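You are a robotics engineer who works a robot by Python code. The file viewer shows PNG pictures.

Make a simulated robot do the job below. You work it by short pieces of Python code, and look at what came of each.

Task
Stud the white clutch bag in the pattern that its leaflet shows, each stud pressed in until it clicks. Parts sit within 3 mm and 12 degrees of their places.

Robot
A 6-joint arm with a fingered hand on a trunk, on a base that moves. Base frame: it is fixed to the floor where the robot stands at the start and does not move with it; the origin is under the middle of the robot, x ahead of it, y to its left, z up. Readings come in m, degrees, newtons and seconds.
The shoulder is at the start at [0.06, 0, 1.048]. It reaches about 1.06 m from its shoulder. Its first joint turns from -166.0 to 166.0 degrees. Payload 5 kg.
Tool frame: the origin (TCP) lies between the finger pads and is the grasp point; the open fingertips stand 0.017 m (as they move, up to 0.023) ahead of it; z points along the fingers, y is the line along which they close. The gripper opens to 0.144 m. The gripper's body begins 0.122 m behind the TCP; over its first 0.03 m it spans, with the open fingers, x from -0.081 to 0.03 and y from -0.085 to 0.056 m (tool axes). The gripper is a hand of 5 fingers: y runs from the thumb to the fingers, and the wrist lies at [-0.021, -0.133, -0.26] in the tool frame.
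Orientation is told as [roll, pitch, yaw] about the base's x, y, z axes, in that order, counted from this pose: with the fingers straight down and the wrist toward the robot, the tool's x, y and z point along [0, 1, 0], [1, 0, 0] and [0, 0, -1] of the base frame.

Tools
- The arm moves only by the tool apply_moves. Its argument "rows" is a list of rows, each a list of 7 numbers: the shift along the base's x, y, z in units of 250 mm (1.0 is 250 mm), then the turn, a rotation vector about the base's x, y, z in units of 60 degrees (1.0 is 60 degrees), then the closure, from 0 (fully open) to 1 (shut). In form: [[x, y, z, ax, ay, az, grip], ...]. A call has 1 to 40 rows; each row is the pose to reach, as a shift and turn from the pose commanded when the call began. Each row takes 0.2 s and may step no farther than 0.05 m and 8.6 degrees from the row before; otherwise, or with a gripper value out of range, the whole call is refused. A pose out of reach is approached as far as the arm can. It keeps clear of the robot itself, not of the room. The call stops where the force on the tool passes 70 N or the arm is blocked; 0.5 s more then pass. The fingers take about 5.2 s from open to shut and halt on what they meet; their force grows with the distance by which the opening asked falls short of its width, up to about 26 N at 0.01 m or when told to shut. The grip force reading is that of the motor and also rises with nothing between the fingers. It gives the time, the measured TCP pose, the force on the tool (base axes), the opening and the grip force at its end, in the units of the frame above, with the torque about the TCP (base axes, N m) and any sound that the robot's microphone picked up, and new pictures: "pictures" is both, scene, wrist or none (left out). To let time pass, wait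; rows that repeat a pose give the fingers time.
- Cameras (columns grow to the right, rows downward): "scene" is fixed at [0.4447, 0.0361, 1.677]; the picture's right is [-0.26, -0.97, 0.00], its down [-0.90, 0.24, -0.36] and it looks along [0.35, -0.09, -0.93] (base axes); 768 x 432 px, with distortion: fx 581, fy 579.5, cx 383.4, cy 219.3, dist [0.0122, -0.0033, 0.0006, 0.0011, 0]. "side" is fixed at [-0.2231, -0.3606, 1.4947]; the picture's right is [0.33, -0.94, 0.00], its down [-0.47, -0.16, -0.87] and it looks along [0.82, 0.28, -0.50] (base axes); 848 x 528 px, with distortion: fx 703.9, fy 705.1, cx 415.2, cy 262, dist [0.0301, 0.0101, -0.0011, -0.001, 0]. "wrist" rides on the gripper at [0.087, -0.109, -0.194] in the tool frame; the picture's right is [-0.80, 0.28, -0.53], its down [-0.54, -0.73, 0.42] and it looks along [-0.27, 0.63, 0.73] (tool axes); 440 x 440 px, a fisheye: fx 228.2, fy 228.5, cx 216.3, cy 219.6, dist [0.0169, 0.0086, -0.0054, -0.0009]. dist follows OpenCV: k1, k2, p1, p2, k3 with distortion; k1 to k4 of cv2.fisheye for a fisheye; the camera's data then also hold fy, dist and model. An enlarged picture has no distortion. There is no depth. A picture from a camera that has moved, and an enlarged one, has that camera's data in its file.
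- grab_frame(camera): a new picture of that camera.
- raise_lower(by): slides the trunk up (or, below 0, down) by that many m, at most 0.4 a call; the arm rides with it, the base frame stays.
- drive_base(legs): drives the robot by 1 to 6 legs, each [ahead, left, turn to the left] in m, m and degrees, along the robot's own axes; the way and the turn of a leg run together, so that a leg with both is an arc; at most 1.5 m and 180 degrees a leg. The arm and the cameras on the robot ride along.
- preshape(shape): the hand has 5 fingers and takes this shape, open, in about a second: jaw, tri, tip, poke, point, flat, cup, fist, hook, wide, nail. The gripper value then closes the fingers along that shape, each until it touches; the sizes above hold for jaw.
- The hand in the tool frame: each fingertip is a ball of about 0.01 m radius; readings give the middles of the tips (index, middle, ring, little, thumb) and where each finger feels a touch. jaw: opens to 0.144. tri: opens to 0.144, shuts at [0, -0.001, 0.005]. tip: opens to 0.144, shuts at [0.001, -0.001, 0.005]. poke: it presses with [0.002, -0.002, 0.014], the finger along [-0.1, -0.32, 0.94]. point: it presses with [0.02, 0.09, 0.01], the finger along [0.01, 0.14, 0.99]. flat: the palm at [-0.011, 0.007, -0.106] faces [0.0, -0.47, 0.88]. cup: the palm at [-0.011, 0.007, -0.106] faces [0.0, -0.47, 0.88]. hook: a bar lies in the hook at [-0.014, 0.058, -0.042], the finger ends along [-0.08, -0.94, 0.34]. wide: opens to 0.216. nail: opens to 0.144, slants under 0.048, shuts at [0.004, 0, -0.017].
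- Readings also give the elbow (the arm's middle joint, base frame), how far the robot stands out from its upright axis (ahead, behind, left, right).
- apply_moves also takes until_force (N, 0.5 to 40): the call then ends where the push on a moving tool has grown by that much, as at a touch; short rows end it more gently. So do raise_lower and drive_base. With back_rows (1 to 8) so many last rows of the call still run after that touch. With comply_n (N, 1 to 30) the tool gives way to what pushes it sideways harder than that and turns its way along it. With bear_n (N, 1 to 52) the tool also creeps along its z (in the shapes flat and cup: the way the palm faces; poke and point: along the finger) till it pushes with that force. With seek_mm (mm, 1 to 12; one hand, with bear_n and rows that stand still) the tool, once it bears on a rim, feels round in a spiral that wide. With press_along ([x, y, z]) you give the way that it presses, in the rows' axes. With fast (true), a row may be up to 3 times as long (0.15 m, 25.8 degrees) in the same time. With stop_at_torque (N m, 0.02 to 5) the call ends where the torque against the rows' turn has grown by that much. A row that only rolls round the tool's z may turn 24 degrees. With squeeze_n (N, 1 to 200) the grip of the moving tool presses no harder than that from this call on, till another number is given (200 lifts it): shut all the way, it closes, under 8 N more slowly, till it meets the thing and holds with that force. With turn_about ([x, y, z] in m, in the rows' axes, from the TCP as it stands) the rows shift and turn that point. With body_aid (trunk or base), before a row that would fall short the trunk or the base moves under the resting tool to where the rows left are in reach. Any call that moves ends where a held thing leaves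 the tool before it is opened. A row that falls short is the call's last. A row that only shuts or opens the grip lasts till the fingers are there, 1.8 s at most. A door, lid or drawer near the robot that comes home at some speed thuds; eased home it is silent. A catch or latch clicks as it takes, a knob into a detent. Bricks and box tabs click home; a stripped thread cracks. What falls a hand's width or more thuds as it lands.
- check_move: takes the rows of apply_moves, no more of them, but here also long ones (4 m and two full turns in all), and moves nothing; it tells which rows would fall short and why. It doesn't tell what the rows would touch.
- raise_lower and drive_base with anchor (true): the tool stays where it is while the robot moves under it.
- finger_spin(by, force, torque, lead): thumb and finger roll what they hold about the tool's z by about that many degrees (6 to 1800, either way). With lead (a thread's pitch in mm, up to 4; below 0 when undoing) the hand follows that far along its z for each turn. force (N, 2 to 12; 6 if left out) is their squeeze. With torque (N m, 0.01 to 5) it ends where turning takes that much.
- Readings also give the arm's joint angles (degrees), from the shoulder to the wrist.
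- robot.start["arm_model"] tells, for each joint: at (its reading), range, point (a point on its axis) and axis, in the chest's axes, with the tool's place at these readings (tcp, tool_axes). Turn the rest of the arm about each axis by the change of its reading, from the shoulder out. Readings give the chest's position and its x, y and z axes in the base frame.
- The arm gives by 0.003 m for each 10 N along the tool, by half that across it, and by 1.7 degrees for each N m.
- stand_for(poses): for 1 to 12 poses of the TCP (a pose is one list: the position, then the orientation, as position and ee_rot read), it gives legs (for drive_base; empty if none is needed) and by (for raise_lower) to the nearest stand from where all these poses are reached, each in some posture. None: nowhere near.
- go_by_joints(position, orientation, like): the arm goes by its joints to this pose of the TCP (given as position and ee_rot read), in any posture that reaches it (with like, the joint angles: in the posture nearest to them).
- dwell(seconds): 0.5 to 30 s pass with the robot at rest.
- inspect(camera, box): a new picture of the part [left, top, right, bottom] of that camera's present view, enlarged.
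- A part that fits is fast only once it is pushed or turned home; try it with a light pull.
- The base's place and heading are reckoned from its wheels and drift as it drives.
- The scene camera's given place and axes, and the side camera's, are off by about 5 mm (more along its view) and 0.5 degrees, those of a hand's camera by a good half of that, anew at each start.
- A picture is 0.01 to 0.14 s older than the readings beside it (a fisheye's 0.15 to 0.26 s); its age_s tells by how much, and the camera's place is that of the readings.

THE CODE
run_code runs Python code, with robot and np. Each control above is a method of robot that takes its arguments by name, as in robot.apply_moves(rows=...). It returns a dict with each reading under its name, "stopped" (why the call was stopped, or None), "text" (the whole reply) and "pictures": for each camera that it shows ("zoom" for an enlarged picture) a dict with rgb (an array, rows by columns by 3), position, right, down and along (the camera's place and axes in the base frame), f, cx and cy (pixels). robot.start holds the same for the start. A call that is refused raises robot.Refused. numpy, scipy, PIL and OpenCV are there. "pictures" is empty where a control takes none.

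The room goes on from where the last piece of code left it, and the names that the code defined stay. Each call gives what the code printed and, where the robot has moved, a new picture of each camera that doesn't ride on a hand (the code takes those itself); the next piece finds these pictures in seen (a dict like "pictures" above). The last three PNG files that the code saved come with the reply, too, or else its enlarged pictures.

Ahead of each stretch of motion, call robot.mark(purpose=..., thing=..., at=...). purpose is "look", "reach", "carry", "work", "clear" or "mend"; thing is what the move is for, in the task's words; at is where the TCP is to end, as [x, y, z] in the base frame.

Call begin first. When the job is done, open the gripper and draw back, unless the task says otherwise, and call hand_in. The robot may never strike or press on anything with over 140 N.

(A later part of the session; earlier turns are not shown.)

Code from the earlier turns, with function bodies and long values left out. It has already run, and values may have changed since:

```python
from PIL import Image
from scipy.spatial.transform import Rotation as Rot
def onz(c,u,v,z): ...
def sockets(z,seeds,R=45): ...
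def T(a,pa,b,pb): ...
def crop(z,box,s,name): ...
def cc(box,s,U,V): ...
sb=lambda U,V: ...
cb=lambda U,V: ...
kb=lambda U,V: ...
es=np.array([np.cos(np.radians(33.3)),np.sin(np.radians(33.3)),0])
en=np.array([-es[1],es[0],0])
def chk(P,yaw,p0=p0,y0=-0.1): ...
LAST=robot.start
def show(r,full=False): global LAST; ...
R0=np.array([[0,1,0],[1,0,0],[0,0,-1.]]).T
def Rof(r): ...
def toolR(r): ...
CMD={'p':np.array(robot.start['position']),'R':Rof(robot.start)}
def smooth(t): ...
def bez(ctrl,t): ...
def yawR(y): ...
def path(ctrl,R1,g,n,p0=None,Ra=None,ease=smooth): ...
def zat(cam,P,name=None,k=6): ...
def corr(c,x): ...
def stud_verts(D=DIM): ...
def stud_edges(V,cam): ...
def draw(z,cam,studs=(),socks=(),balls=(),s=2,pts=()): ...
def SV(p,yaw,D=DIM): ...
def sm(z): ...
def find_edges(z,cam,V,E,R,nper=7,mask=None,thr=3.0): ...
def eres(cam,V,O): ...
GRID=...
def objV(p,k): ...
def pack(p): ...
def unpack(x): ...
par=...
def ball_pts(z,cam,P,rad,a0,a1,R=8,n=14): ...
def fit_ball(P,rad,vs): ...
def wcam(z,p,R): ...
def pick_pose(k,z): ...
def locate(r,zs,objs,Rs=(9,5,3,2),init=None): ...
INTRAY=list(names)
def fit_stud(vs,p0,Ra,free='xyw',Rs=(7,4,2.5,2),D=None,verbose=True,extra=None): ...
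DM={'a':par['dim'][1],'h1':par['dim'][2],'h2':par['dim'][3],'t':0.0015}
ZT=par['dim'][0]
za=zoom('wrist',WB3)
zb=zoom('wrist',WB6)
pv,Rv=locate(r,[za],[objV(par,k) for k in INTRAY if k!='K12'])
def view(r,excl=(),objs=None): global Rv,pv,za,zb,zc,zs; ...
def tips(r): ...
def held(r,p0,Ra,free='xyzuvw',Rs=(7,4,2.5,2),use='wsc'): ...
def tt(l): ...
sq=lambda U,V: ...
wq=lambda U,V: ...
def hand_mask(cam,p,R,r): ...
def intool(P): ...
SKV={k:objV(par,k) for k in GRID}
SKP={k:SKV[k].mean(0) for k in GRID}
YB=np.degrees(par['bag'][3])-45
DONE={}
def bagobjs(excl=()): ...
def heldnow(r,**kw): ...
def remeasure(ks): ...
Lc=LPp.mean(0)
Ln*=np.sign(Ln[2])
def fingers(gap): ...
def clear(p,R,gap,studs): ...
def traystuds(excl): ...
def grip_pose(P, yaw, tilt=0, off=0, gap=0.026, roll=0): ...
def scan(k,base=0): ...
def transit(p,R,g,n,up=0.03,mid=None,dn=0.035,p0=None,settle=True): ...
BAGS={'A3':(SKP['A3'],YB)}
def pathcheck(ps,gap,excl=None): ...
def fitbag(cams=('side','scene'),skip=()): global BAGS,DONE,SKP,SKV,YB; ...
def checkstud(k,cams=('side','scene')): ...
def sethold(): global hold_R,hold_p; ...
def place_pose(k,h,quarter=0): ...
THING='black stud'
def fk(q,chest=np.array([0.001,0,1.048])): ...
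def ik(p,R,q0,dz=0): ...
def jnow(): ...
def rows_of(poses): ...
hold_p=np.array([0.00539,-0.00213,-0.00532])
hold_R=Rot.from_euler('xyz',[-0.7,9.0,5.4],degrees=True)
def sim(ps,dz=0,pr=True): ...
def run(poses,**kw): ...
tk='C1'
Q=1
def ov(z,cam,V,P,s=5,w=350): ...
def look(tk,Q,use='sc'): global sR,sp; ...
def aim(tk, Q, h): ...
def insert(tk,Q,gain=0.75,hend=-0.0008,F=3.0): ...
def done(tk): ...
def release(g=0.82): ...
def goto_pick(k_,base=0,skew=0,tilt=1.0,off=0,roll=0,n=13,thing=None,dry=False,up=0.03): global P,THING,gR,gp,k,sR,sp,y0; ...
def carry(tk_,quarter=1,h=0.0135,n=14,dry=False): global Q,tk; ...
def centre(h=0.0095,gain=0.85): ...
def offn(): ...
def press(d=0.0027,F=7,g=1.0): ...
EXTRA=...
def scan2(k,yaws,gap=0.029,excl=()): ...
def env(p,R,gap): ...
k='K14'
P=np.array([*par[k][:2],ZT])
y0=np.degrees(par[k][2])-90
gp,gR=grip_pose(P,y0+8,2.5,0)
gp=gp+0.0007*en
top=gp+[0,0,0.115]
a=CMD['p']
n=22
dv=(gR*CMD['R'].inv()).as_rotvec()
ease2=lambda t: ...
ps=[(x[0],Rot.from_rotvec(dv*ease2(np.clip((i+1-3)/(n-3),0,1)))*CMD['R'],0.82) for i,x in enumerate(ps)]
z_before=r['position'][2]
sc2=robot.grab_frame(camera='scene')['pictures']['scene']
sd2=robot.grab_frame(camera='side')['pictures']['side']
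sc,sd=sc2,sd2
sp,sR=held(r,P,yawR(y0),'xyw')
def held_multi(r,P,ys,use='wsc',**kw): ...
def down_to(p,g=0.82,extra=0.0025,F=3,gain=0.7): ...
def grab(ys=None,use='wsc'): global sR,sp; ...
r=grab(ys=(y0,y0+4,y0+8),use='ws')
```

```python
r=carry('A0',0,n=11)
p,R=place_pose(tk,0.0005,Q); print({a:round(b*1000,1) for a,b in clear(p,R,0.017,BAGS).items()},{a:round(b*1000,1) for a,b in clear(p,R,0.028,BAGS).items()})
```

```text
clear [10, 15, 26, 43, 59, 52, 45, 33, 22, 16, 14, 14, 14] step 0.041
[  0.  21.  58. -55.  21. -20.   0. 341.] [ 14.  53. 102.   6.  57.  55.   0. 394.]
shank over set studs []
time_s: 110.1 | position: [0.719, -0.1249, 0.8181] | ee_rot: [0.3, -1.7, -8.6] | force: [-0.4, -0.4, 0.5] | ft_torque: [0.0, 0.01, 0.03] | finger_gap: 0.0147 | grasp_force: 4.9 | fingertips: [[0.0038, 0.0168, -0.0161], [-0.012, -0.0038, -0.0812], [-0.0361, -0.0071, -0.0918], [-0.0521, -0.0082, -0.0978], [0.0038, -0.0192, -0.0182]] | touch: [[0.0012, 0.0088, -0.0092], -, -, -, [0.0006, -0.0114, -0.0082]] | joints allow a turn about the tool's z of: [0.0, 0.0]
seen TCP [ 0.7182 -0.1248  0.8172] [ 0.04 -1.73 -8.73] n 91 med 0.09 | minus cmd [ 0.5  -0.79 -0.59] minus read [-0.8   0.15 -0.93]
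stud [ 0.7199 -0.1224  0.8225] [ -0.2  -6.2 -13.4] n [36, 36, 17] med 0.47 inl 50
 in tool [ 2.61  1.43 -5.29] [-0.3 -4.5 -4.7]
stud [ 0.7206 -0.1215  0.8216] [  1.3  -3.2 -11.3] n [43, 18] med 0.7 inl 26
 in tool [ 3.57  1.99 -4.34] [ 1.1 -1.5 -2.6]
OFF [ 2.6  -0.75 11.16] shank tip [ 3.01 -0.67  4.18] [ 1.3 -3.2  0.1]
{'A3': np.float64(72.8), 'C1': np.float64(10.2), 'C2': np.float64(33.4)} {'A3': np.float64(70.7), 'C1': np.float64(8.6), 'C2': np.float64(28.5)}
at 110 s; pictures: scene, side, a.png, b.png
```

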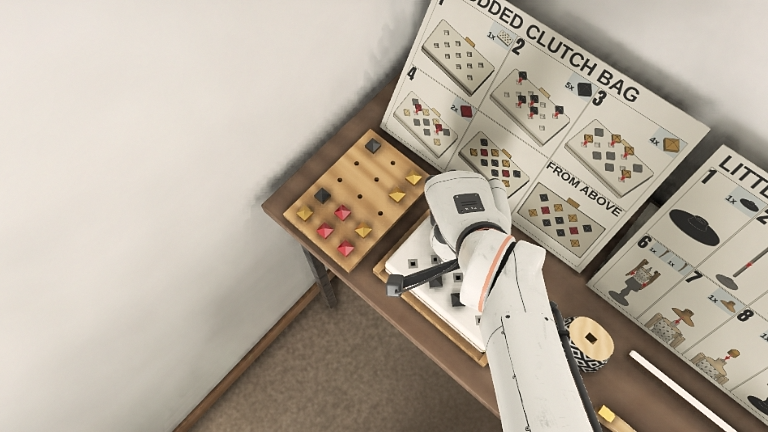

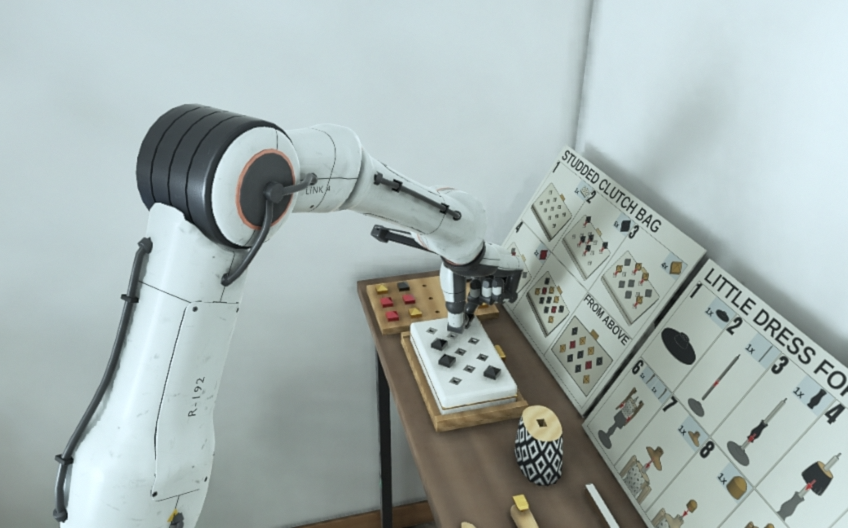

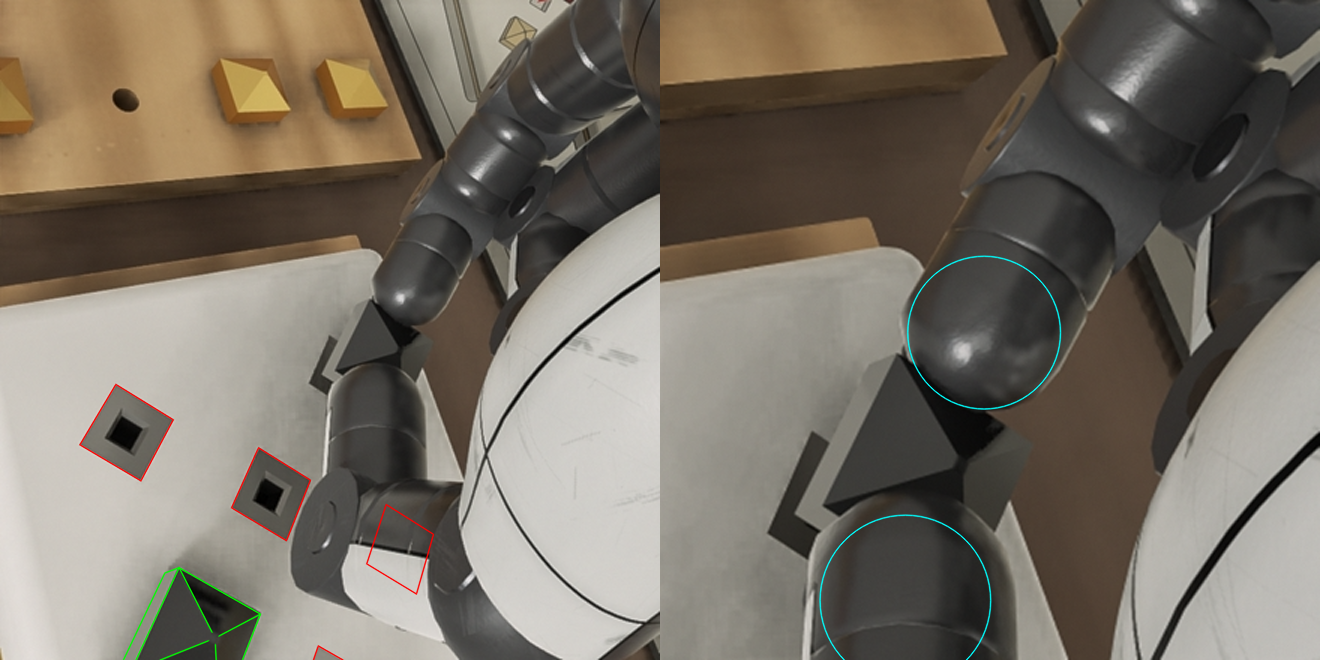

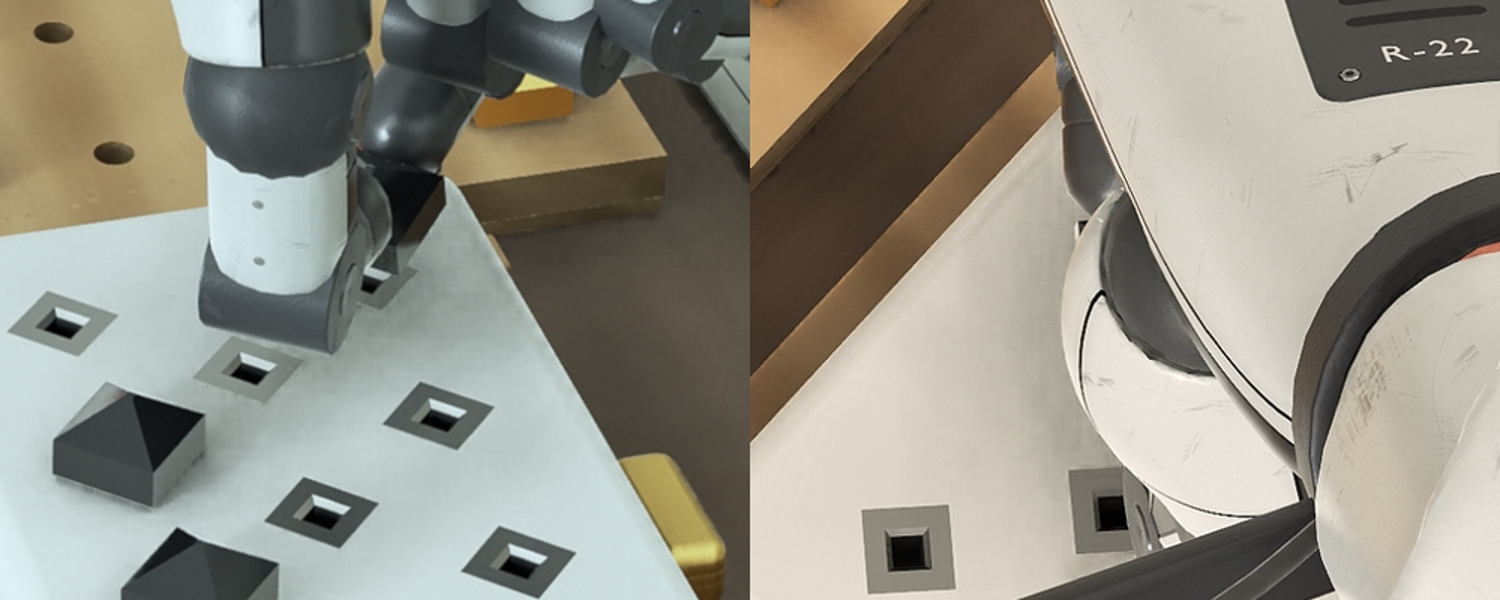

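```python
def bagobjs(excl=()): return [DONE.get(k_,SKV[k_]) for k_ in GRID if k_ not in excl]+[objV(par,k_) for k_ in INTRAY]
def viewsof(use):
    return [(z,cam,hand_mask(cam,pv,Rv,LAST)) for n_,z,cam in [('w',zb,wcam(zb,pv,Rv)),('s',zs,corr(zs,par['side'])),('c',zc,corr(zc,par['scene']))] if n_ in use]
def robust_held(use,hp,hR):
    vs=viewsof(use); res=[]
    for dz in (0,0.0015,0.003):
        for pit in (0,-5,-10,5):
            for rol in (0,-5,5):
                R_=Rv*Rot.from_euler('xy',[rol,pit],degrees=True)*hR
                c=pv+Rv.as_matrix()@R0@(hp+[0,0,dz])+(Rv*hR).apply([0,0,0.004])-R_.apply([0,0,0.004])
                res.append(fit_stud(vs,c,R_,'xyzuvw',Rs=(6,3,2),verbose=False))
                if len(res)==1 and res[0][2]>=(100 if len(use)==2 else 150): return held(LAST,res[0][0],res[0][1],use=use,Rs=(3,2))
    b=max(res,key=lambda o:o[2]); return held(LAST,b[0],b[1],use=use,Rs=(3,2))
def overlay(name='c.png'):
    V=sR.apply(stud_verts(DM))+sp
    Image.fromarray(np.hstack([ov(zs,corr(zs,par['side']),V,sp,s=4,w=280),ov(zc,corr(zc,par['scene']),V,sp,s=4,w=280),ov(zb,wcam(zb,pv,Rv),V,sp,s=2.4,w=280)])).save(name)
def report():
    tip=sp+sR.apply([0,0,-0.007])
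    print('OFF',((sp-SKP[tk])*1000).round(2),'shank tip',((tip-SKP[tk])*1000).round(2),(yawR(-YB-90*Q)*sR).as_euler('xyz',degrees=True).round(1)); sethold()
pv,Rv=locate(LAST,[za],bagobjs((tk,)))
sp,sR=robust_held('ws',np.array([0.00268,-0.0001,-0.00697]),Rot.from_euler('xyz',[-0.4,1.7,-3],degrees=True)); report(); overlay()
```

```text
seen TCP [ 0.7182 -0.1246  0.8171] [ 0.31 -1.57 -8.65] n 225 med 0.14 | minus cmd [ 0.51 -0.69 -0.66] minus read [-0.79  0.25 -1.  ]
stud [ 0.7187 -0.1221  0.8222] [ -0.5 -12.1 -10.7] n [56, 42] med 0.09 inl 89
 in tool [ 2.63  0.28 -5.06] [ -0.9 -10.5  -2. ]
OFF [ 0.76 -1.33 11.77] shank tip [ 2.18 -1.67  4.93] [ -0.5 -12.1   0.8]
at 110 s; pictures: c.png
```

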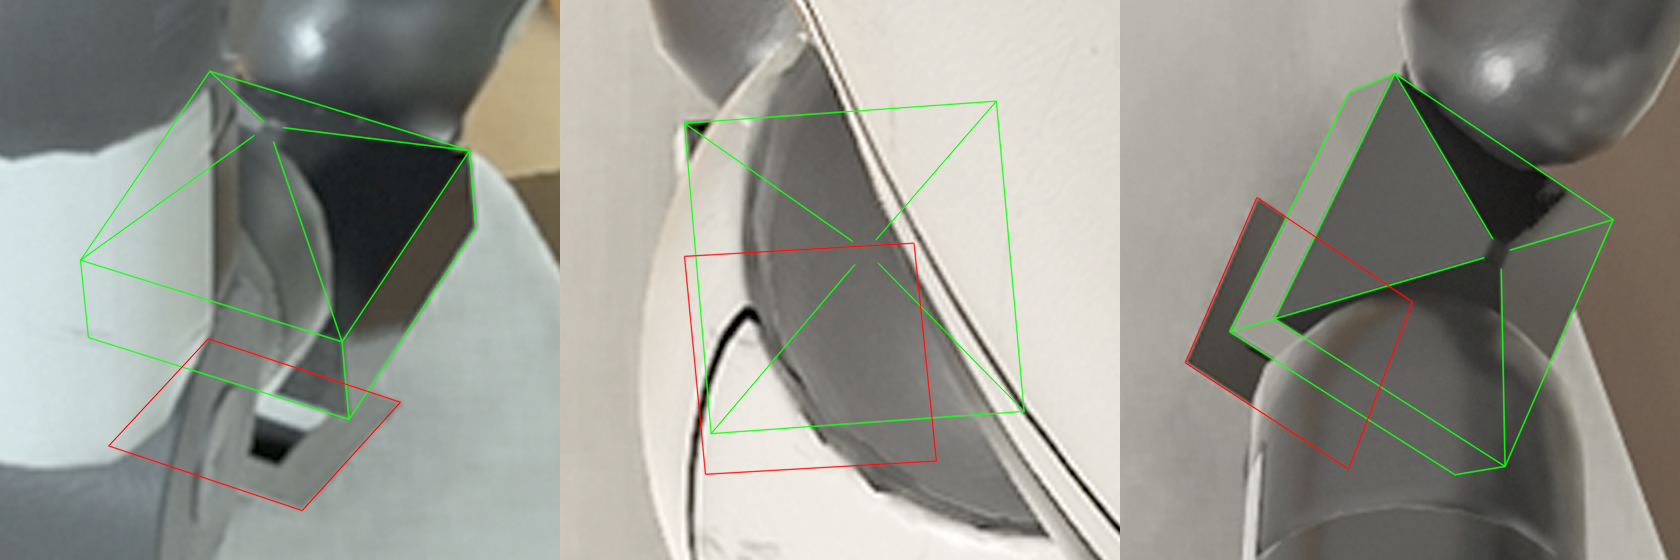

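```python
def look(tk_=None,Q_=None,use=None):
    global sp,sR
    use=use or ('ws' if Q==0 else 'wsc')
    view(LAST,objs=bagobjs((tk,)))
    sp,sR=robust_held(use,hold_p,hold_R)
    if use=='wsc': sp,sR=held(LAST,sp,sR,use='sc',Rs=(4,2.5,2))
    report(); overlay()
q,R=aim(tk,Q,0.0105); print(env(q-[0,0,0.0105],R,0.028),R.as_euler('xyz',degrees=True))
robot.mark(purpose='carry',thing=THING,at=[float(x) for x in q-[0,0,0.010]])
ps=path([q],R,1.0,5); ps.append(ps[-1])
r=run(ps); look()
```

```text
{'leaf': 86, 'bag': -4, 'frame': 24, 'wall': 223, 'camleaf': 296} [ 1.29721532 10.37085411 -9.0516383 ]
time_s: 111.4 | position: [0.7162, -0.124, 0.8173] | ee_rot: [1.2, 10.5, -8.9] | force: [-0.3, -0.4, 0.6] | ft_torque: [0.04, -0.01, -0.01] | finger_gap: 0.0147 | grasp_force: 5.2 | fingertips: [[0.0038, 0.0168, -0.0161], [-0.012, -0.0038, -0.0812], [-0.0361, -0.0071, -0.0918], [-0.0521, -0.0082, -0.0978], [0.0038, -0.0192, -0.0182]] | touch: [[0.0009, 0.0091, -0.0102], -, -, -, [-0.0001, -0.012, -0.0083]] | joints allow a turn about the tool's z of: [110.0, -90.0]
seen TCP [ 0.7161 -0.124   0.8153] [ 1.08 10.03 -9.24] n 236 med 0.12 | minus cmd [ 0.22 -1.68 -1.3 ] minus read [-0.1  -0.04 -2.01]
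stud [ 0.7174 -0.1213  0.821 ] [  0.1   0.2 -11.4] n [57, 34] med 0.23 inl 75
 in tool [ 2.98 -0.18 -5.68] [-0.6 -9.8 -2. ]
OFF [-0.61 -0.58 10.56] shank tip [-0.64 -0.56  3.56] [0.1 0.2 0. ]
at 111 s; pictures: scene, side, a.png, b.png, c.png
```

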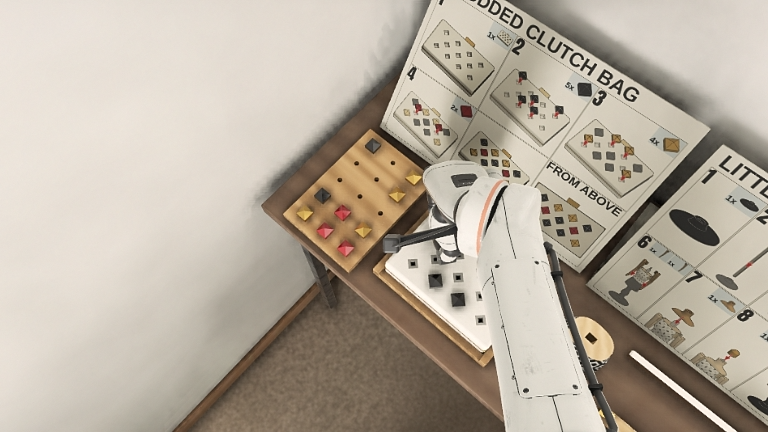

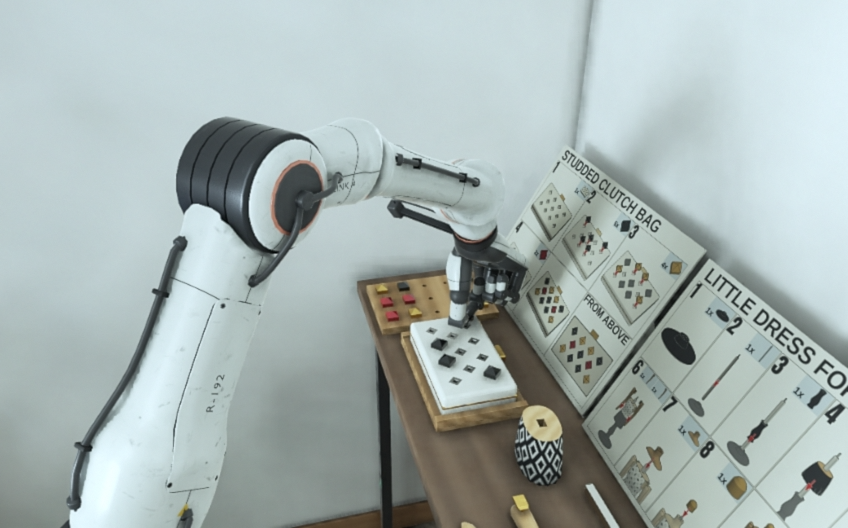

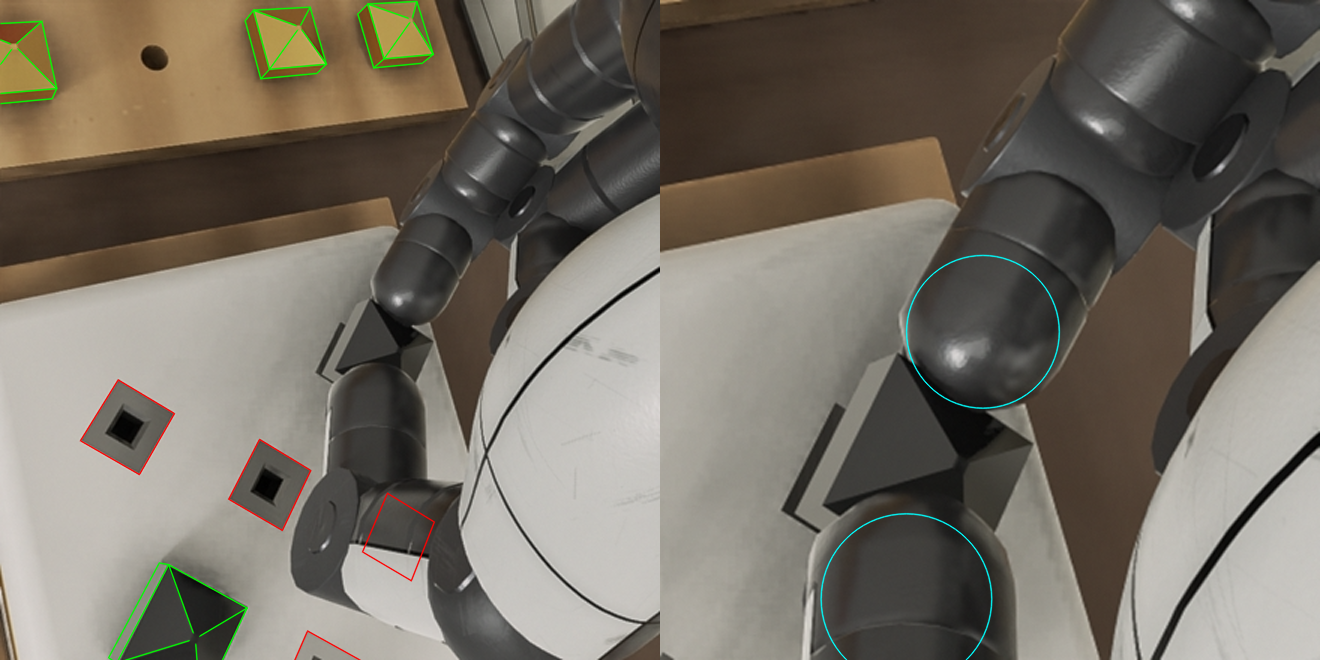

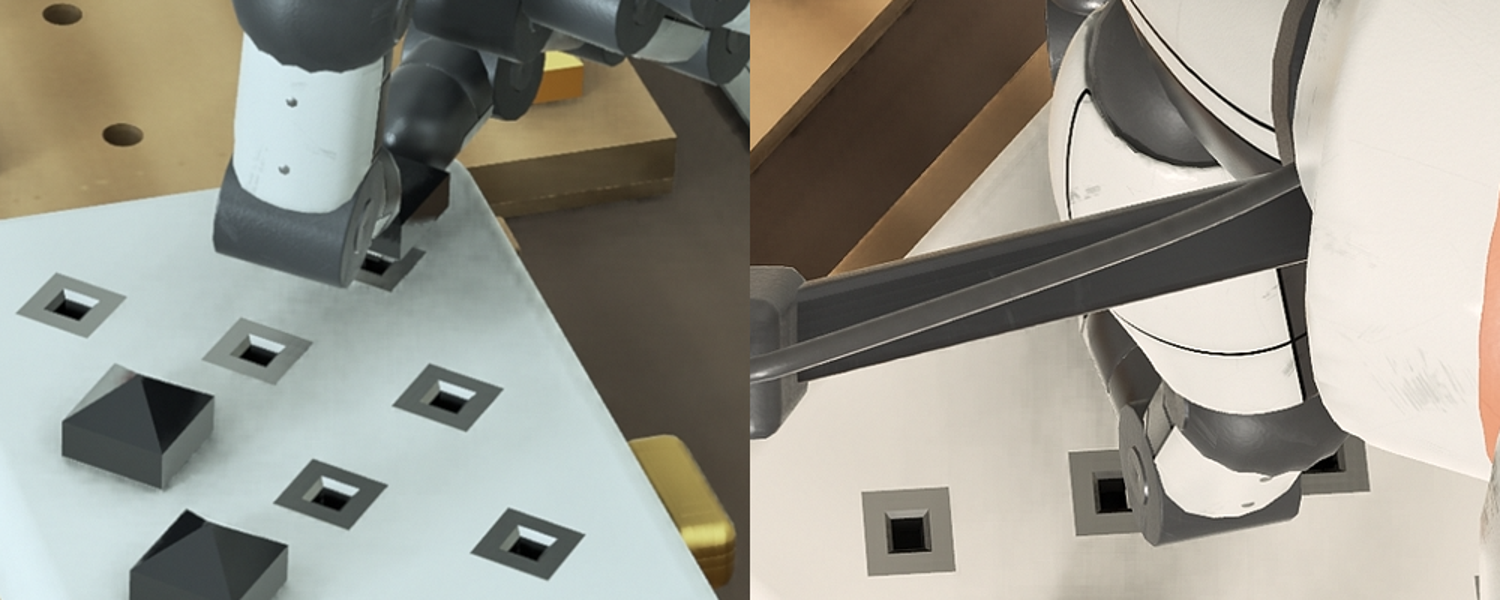

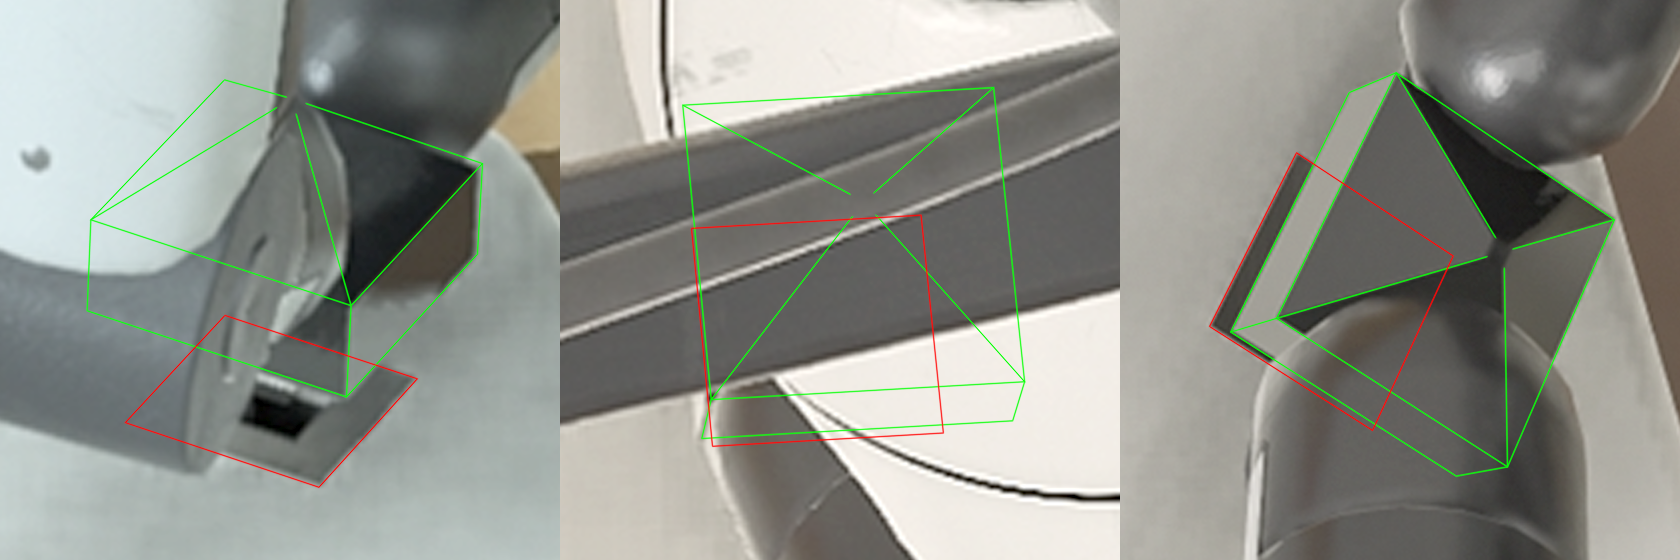

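```python
r=insert(tk,Q,gain=0.5,F=4.5); look()
```

```text
time_s: 113.8 | position: [0.7173, -0.1216, 0.8064] | ee_rot: [1.2, 10.4, -9.0] | force: [0.0, 0.2, 0.7] | ft_torque: [0.0, -0.02, -0.01] | finger_gap: 0.0137 | grasp_force: 5.2 | fingertips: [[0.0038, 0.0168, -0.0161], [-0.012, -0.0038, -0.0812], [-0.0361, -0.0071, -0.0918], [-0.0521, -0.0082, -0.0978], [0.0026, -0.0184, -0.018]] | touch: [[0.0031, 0.0115, -0.0106], -, -, -, [-0.0018, -0.0106, -0.0079]] | joints allow a turn about the tool's z of: [110.0, -90.0] | stopped in row 8: the force on the tool changed by as much as was asked; the commanded pose now lies on the row's line, as far along as the tool got
seen TCP [ 0.7166 -0.1232  0.8067] [ 1.38 10.27 -9.05] n 217 med 0.2 | minus cmd [-0.68 -1.6   0.35] minus read [-0.68 -1.6   0.35]
stud [ 0.7182 -0.1213  0.8118] [-0.4  1.5 -9.8] n [59, 32] med 0.13 inl 82
 in tool [ 2.2   0.35 -5.16] [-1.7 -8.8 -0.5]
OFF [ 0.23 -0.59  1.41] shank tip [ 0.03 -0.61 -5.59] [-0.4  1.5  1.7]
at 114 s; pictures: scene, side, a.png, b.png, c.png
```

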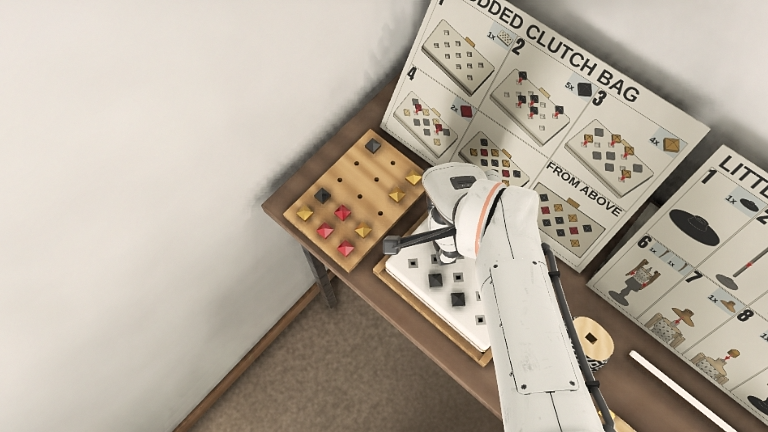

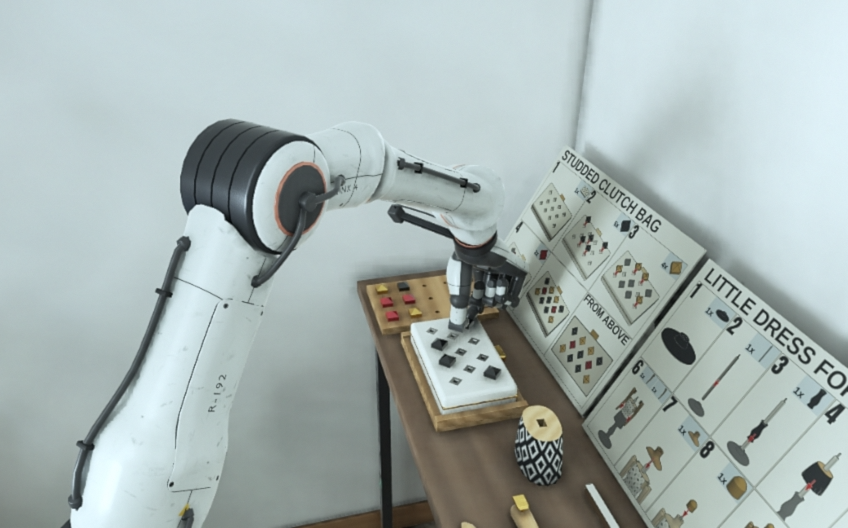

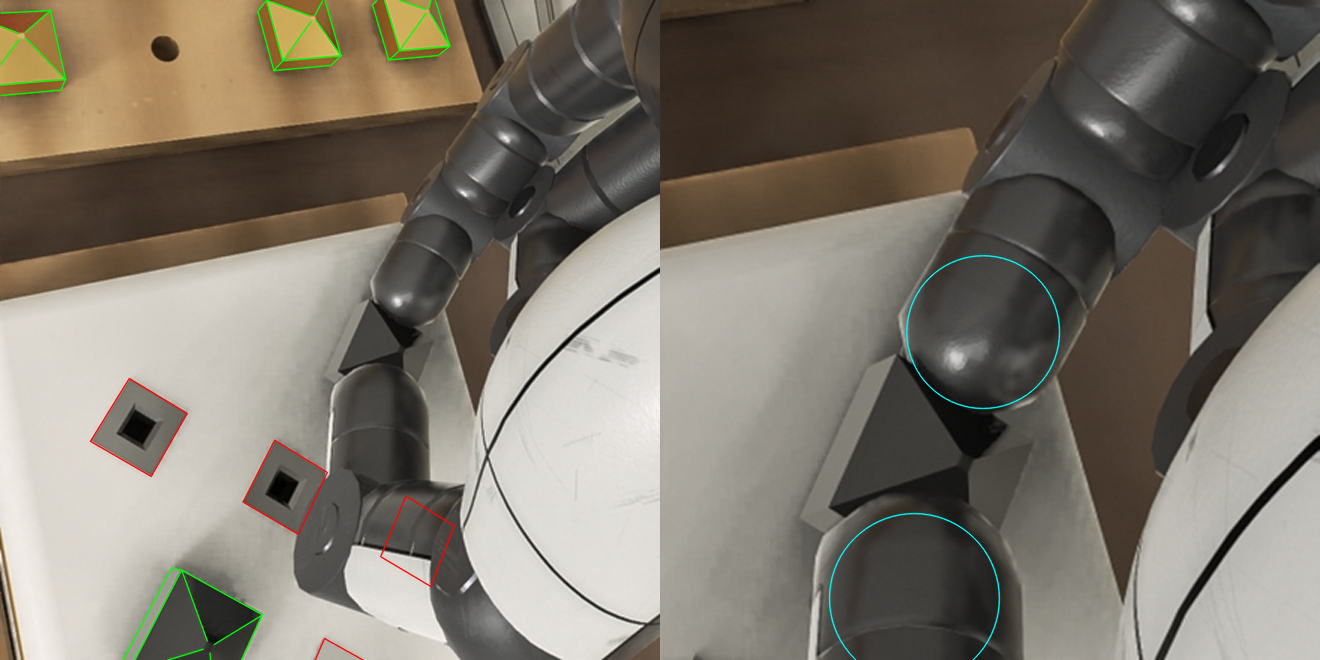

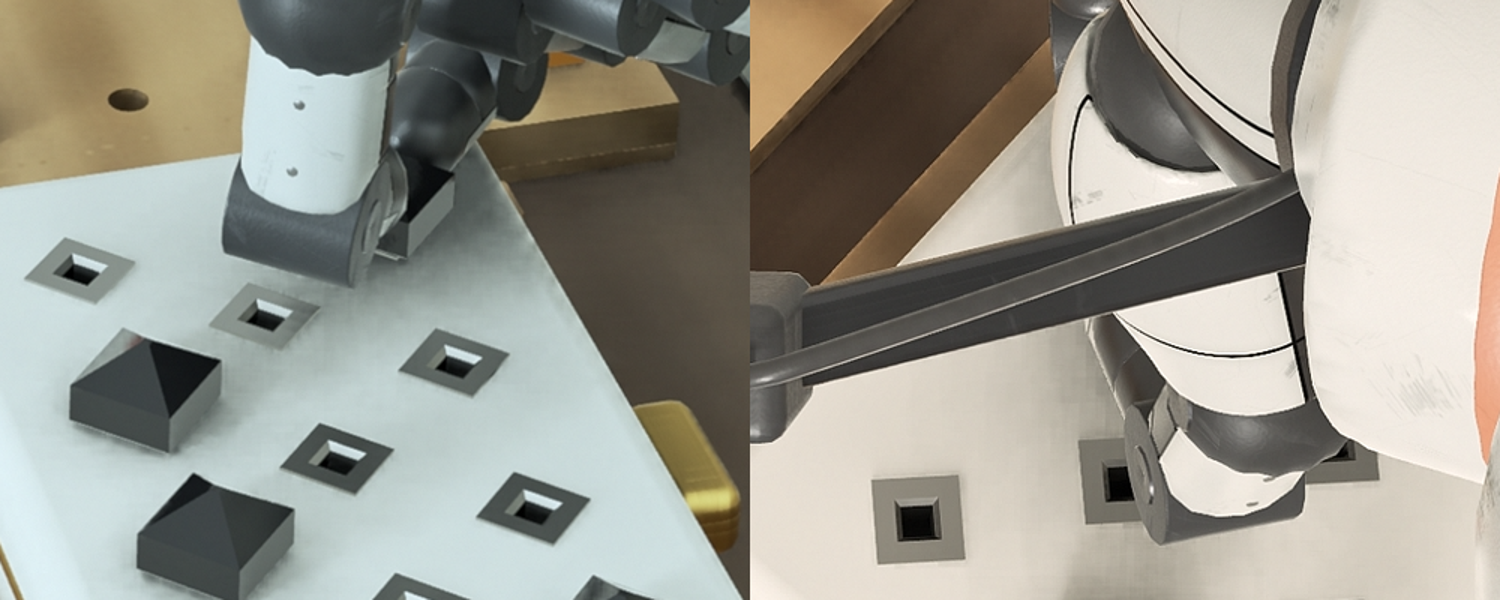

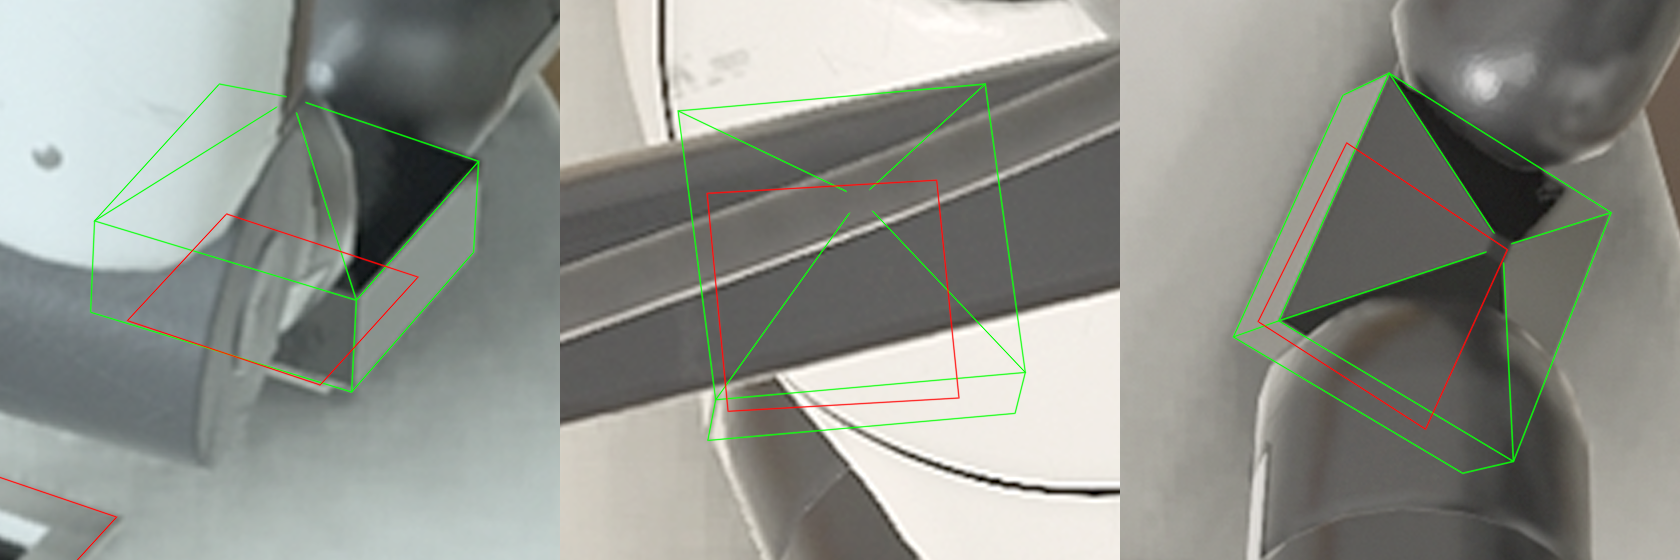

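```python
robot.mark(purpose='work',thing=THING,at=[float(x) for x in CMD['p']-[0,0,0.0027]])
ax=yawR(YB).apply([0,1,0]); c0=sp+[0,0,0.005]-pv
ps=[]
for i in (1,2,3):
    dR=Rot.from_rotvec(-ax*np.radians(4)*i/3); ps.append((CMD['p']+c0-dR.apply(c0)-[0,0,0.0009*i],dR*CMD['R'],1.0))
r=run(ps,until_force=8); look()
```

```text
time_s: 114.8 | position: [0.7177, -0.1241, 0.8053] | ee_rot: [1.0, 6.4, -8.9] | force: [-2.3, -0.6, 3.3] | ft_torque: [0.0, -0.03, -0.01] | finger_gap: 0.0141 | grasp_force: 5.6 | fingertips: [[0.0039, 0.0171, -0.0145], [-0.012, -0.0038, -0.0812], [-0.0361, -0.0071, -0.0918], [-0.0521, -0.0082, -0.0978], [0.0026, -0.0184, -0.018]] | touch: [[0.0032, 0.0099, -0.0117], -, -, -, [-0.0006, -0.011, -0.0095]] | joints allow a turn about the tool's z of: [0.0, -100.0] | heard: snap
seen TCP [ 0.717  -0.1229  0.8053] [ 1.3   6.48 -9.13] n 236 med 0.23 | minus cmd [-1.02 -1.15  1.71] minus read [-0.72  1.21  0.05]
stud [ 0.7181 -0.1211  0.8107] [-0.2 -0.8 -9.8] n [64, 34] med 0.1 inl 78
 in tool [ 2.1   0.16 -5.34] [-1.4 -7.2 -0.5]
OFF [ 0.07 -0.3   0.28] shank tip [ 0.16 -0.34 -6.72] [-0.2 -0.8  1.6]
at 115 s; pictures: scene, side, a.png, b.png, c.png
```

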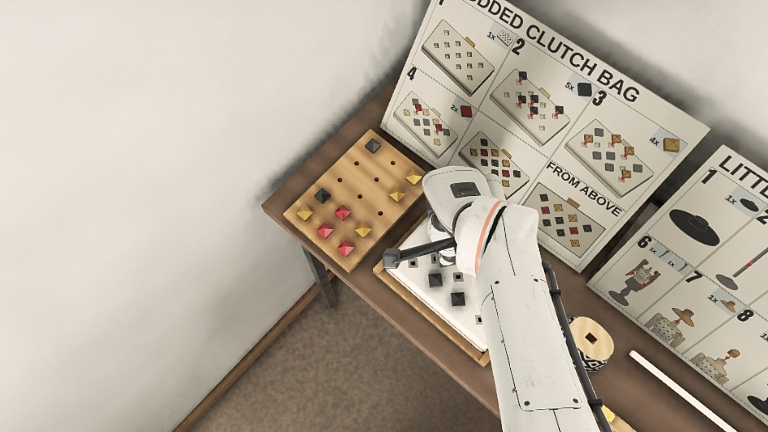

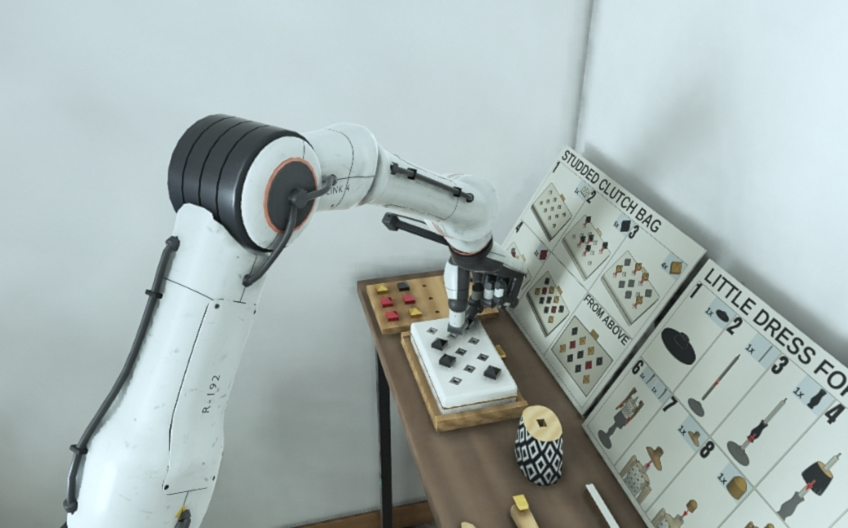

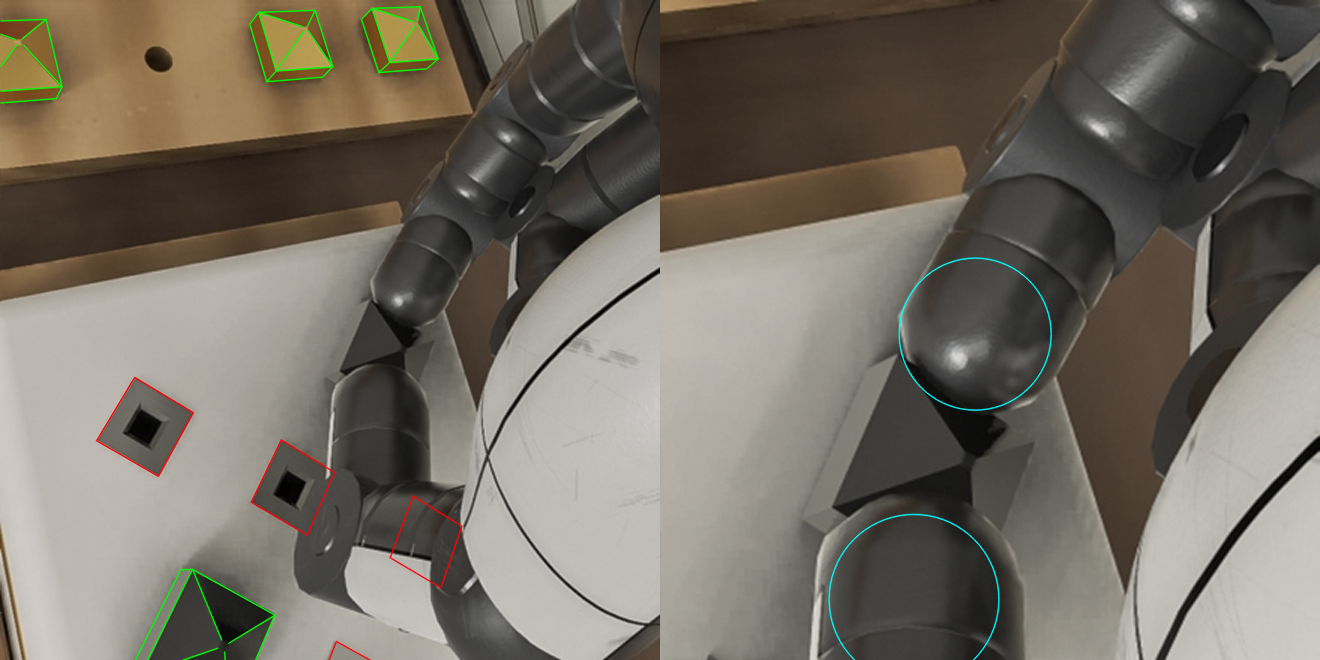

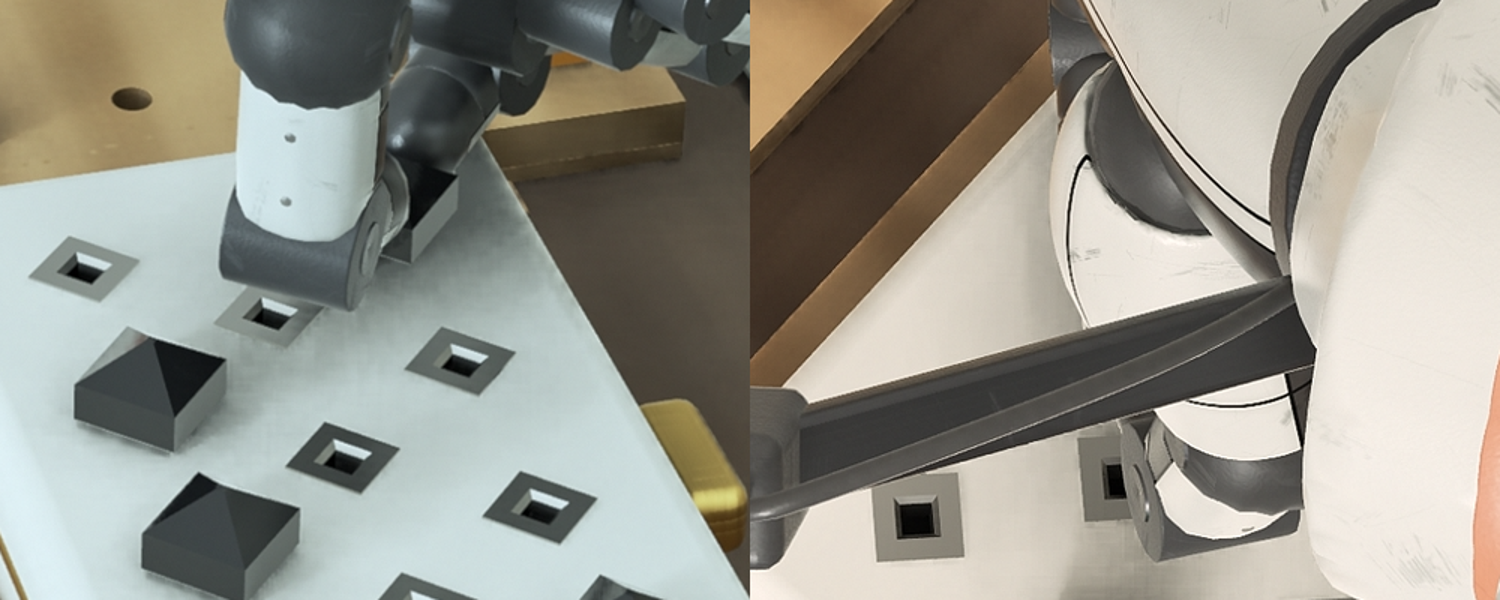

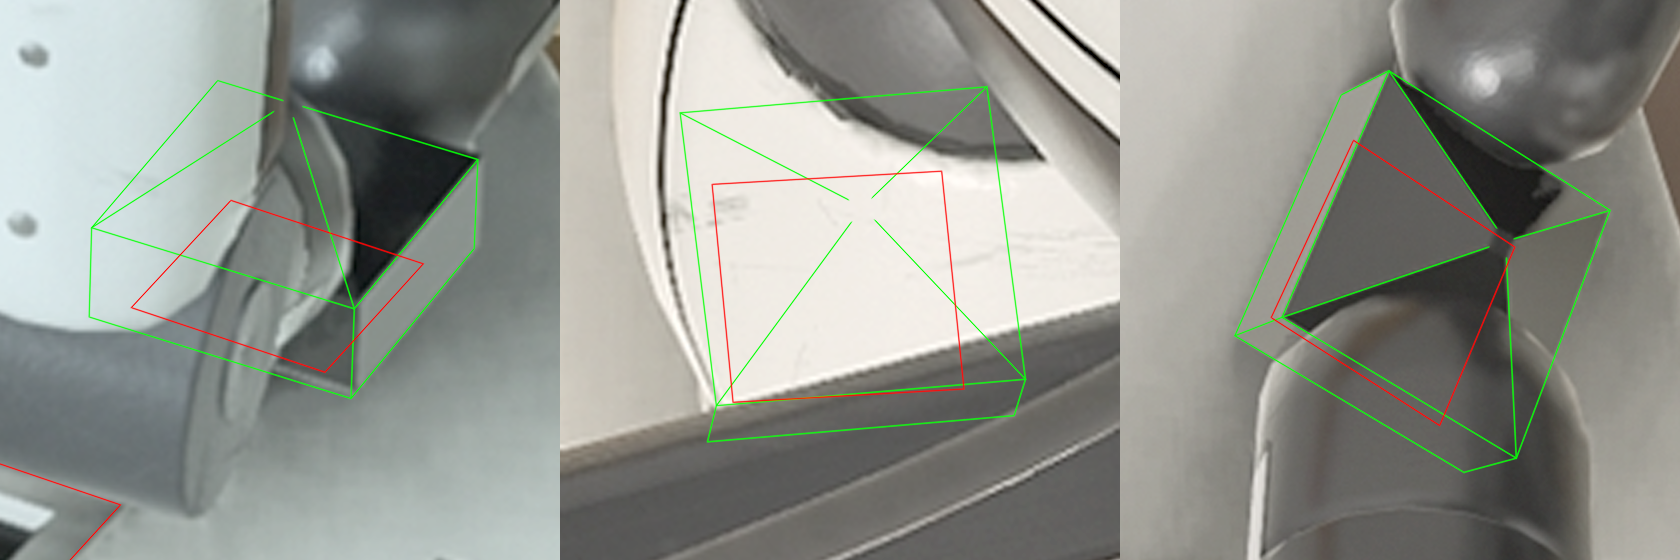

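```python
done('A0')
def hmin(tk,Q,hp,hR,S,gaps=(0.016,)):
    R=yawR(YB+90*Q)*hR.inv()
    for h in np.arange(0,0.012,0.00025):
        p=SKP[tk]+[0,0,h]-R.as_matrix()@R0@hp
        if min(min(clear(p,R,g,S).values()) for g in gaps)>0: return round(h*1000,2)
ALL={k_:(SKP[k_]+[0,0,0.0005],YB) for k_ in GRID}
def H(x,z,pit,yaw,rol=0): return np.array([x/1000,-0.001,z/1000]),Rot.from_euler('xyz',[rol,pit,yaw],degrees=True)
SB={k_:ALL[k_] for k_ in DONE}
for h_ in [(5.4,-5.3,9,5.5),(3,-5.3,9,5.5),(3,-6.5,5,4),(3,-4,0,4),(5,-4,2,4)]:
    print('B1 v',h_,hmin('B1',1,*H(*h_),SB),hmin('B1',1,*H(*h_),SB,(0.022,)))
for t_ in ('B0','B2'):
    S={k_:v for k_,v in ALL.items() if k_!=t_}
    for Q_,sg in ((1,1),(0,-1)):
        for h_ in [(3,-6.8,0,0),(3,-4,0,0),(3,-4,0,4*sg),(3,-4,0,7*sg),(3,-4,2,4*sg),(3,-4,-2,4*sg),(1,-4,0,4*sg),(5,-4,0,4*sg)]:
            print(t_,Q_,h_,hmin(t_,Q_,*H(*h_),S),hmin(t_,Q_,*H(*h_),S,(0.022,)))
    break
P=np.array([*par['K04'][:2],ZT])
for y,ro in ((22,0),(22,4),(22,-4),(25,4),(18,3)):
    p,R=grip_pose(P,y,5,-0.002,roll=ro); print(y,ro,env(p,R,0.027),ik(p,R,np.array([10,60,50,20,45,-60.])))
```

```text
B1 v (5.4, -5.3, 9, 5.5) 1.0 2.25
B1 v (3, -5.3, 9, 5.5) 1.75 2.75
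B1 v (3, -6.5, 5, 4) 5.5 6.75
B1 v (3, -4, 0, 4) 6.0 7.0
B1 v (5, -4, 2, 4) 4.0 5.0
B0 1 (3, -6.8, 0, 0) 10.0 11.0
B0 1 (3, -4, 0, 0) 7.25 8.0
B0 1 (3, -4, 0, 4) 6.75 7.5
B0 1 (3, -4, 0, 7) 5.75 6.5
B0 1 (3, -4, 2, 4) 8.0 8.75
B0 1 (3, -4, -2, 4) 7.0 8.25
B0 1 (1, -4, 0, 4) 6.75 8.0
B0 1 (5, -4, 0, 4) 7.25 8.0
B0 0 (3, -6.8, 0, 0) 10.75 11.5
B0 0 (3, -4, 0, 0) 7.75 8.75
B0 0 (3, -4, 0, -4) 7.0 7.75
B0 0 (3, -4, 0, -7) 6.25 7.0
B0 0 (3, -4, 2, -4) 6.0 7.0
B0 0 (3, -4, -2, -4) 8.25 9.0
B0 0 (1, -4, 0, -4) 6.0 6.75
B0 0 (5, -4, 0, -4) 7.75 8.75
22 0 {'leaf': 0, 'bag': 91, 'frame': 79, 'wall': 22, 'camleaf': 200} (array([ 11.72310646,  62.62867374,  41.85090388,  19.22832913,  50.75484572, -64.58733605]), np.float64(3.2916171519427785e-16))
22 4 {'leaf': -6, 'bag': 91, 'frame': 79, 'wall': 22, 'camleaf': 192} (array([ 12.80043655,  66.17156239,  35.71691658,  19.42057961,  56.96150657, -65.18442831]), np.float64(4.17728094737148e-16))
22 -4 {'leaf': 6, 'bag': 90, 'frame': 79, 'wall': 22, 'camleaf': 207} (array([ 10.60437278,  59.77978414,  46.85700866,  18.38592021,  44.95504242, -63.36471714]), np.float64(5.185311093921388e-16))
25 4 {'leaf': -6, 'bag': 92, 'frame': 80, 'wall': 22, 'camleaf': 187} (array([ 13.18878258,  69.08013906,  30.38541175,  18.46509915,  61.63513252, -68.35793772]), np.float64(2.5016296584607764e-16))
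18 3 {'leaf': -3, 'bag': 90, 'frame': 79, 'wall': 24, 'camleaf': 200} (array([ 11.94921564,  62.49143834,  42.32624187,  19.56014424,  50.2241084 , -60.07993568]), np.float64(1.6088036115099596e-16))
at 115 s; pictures: none, as the robot has not moved
```

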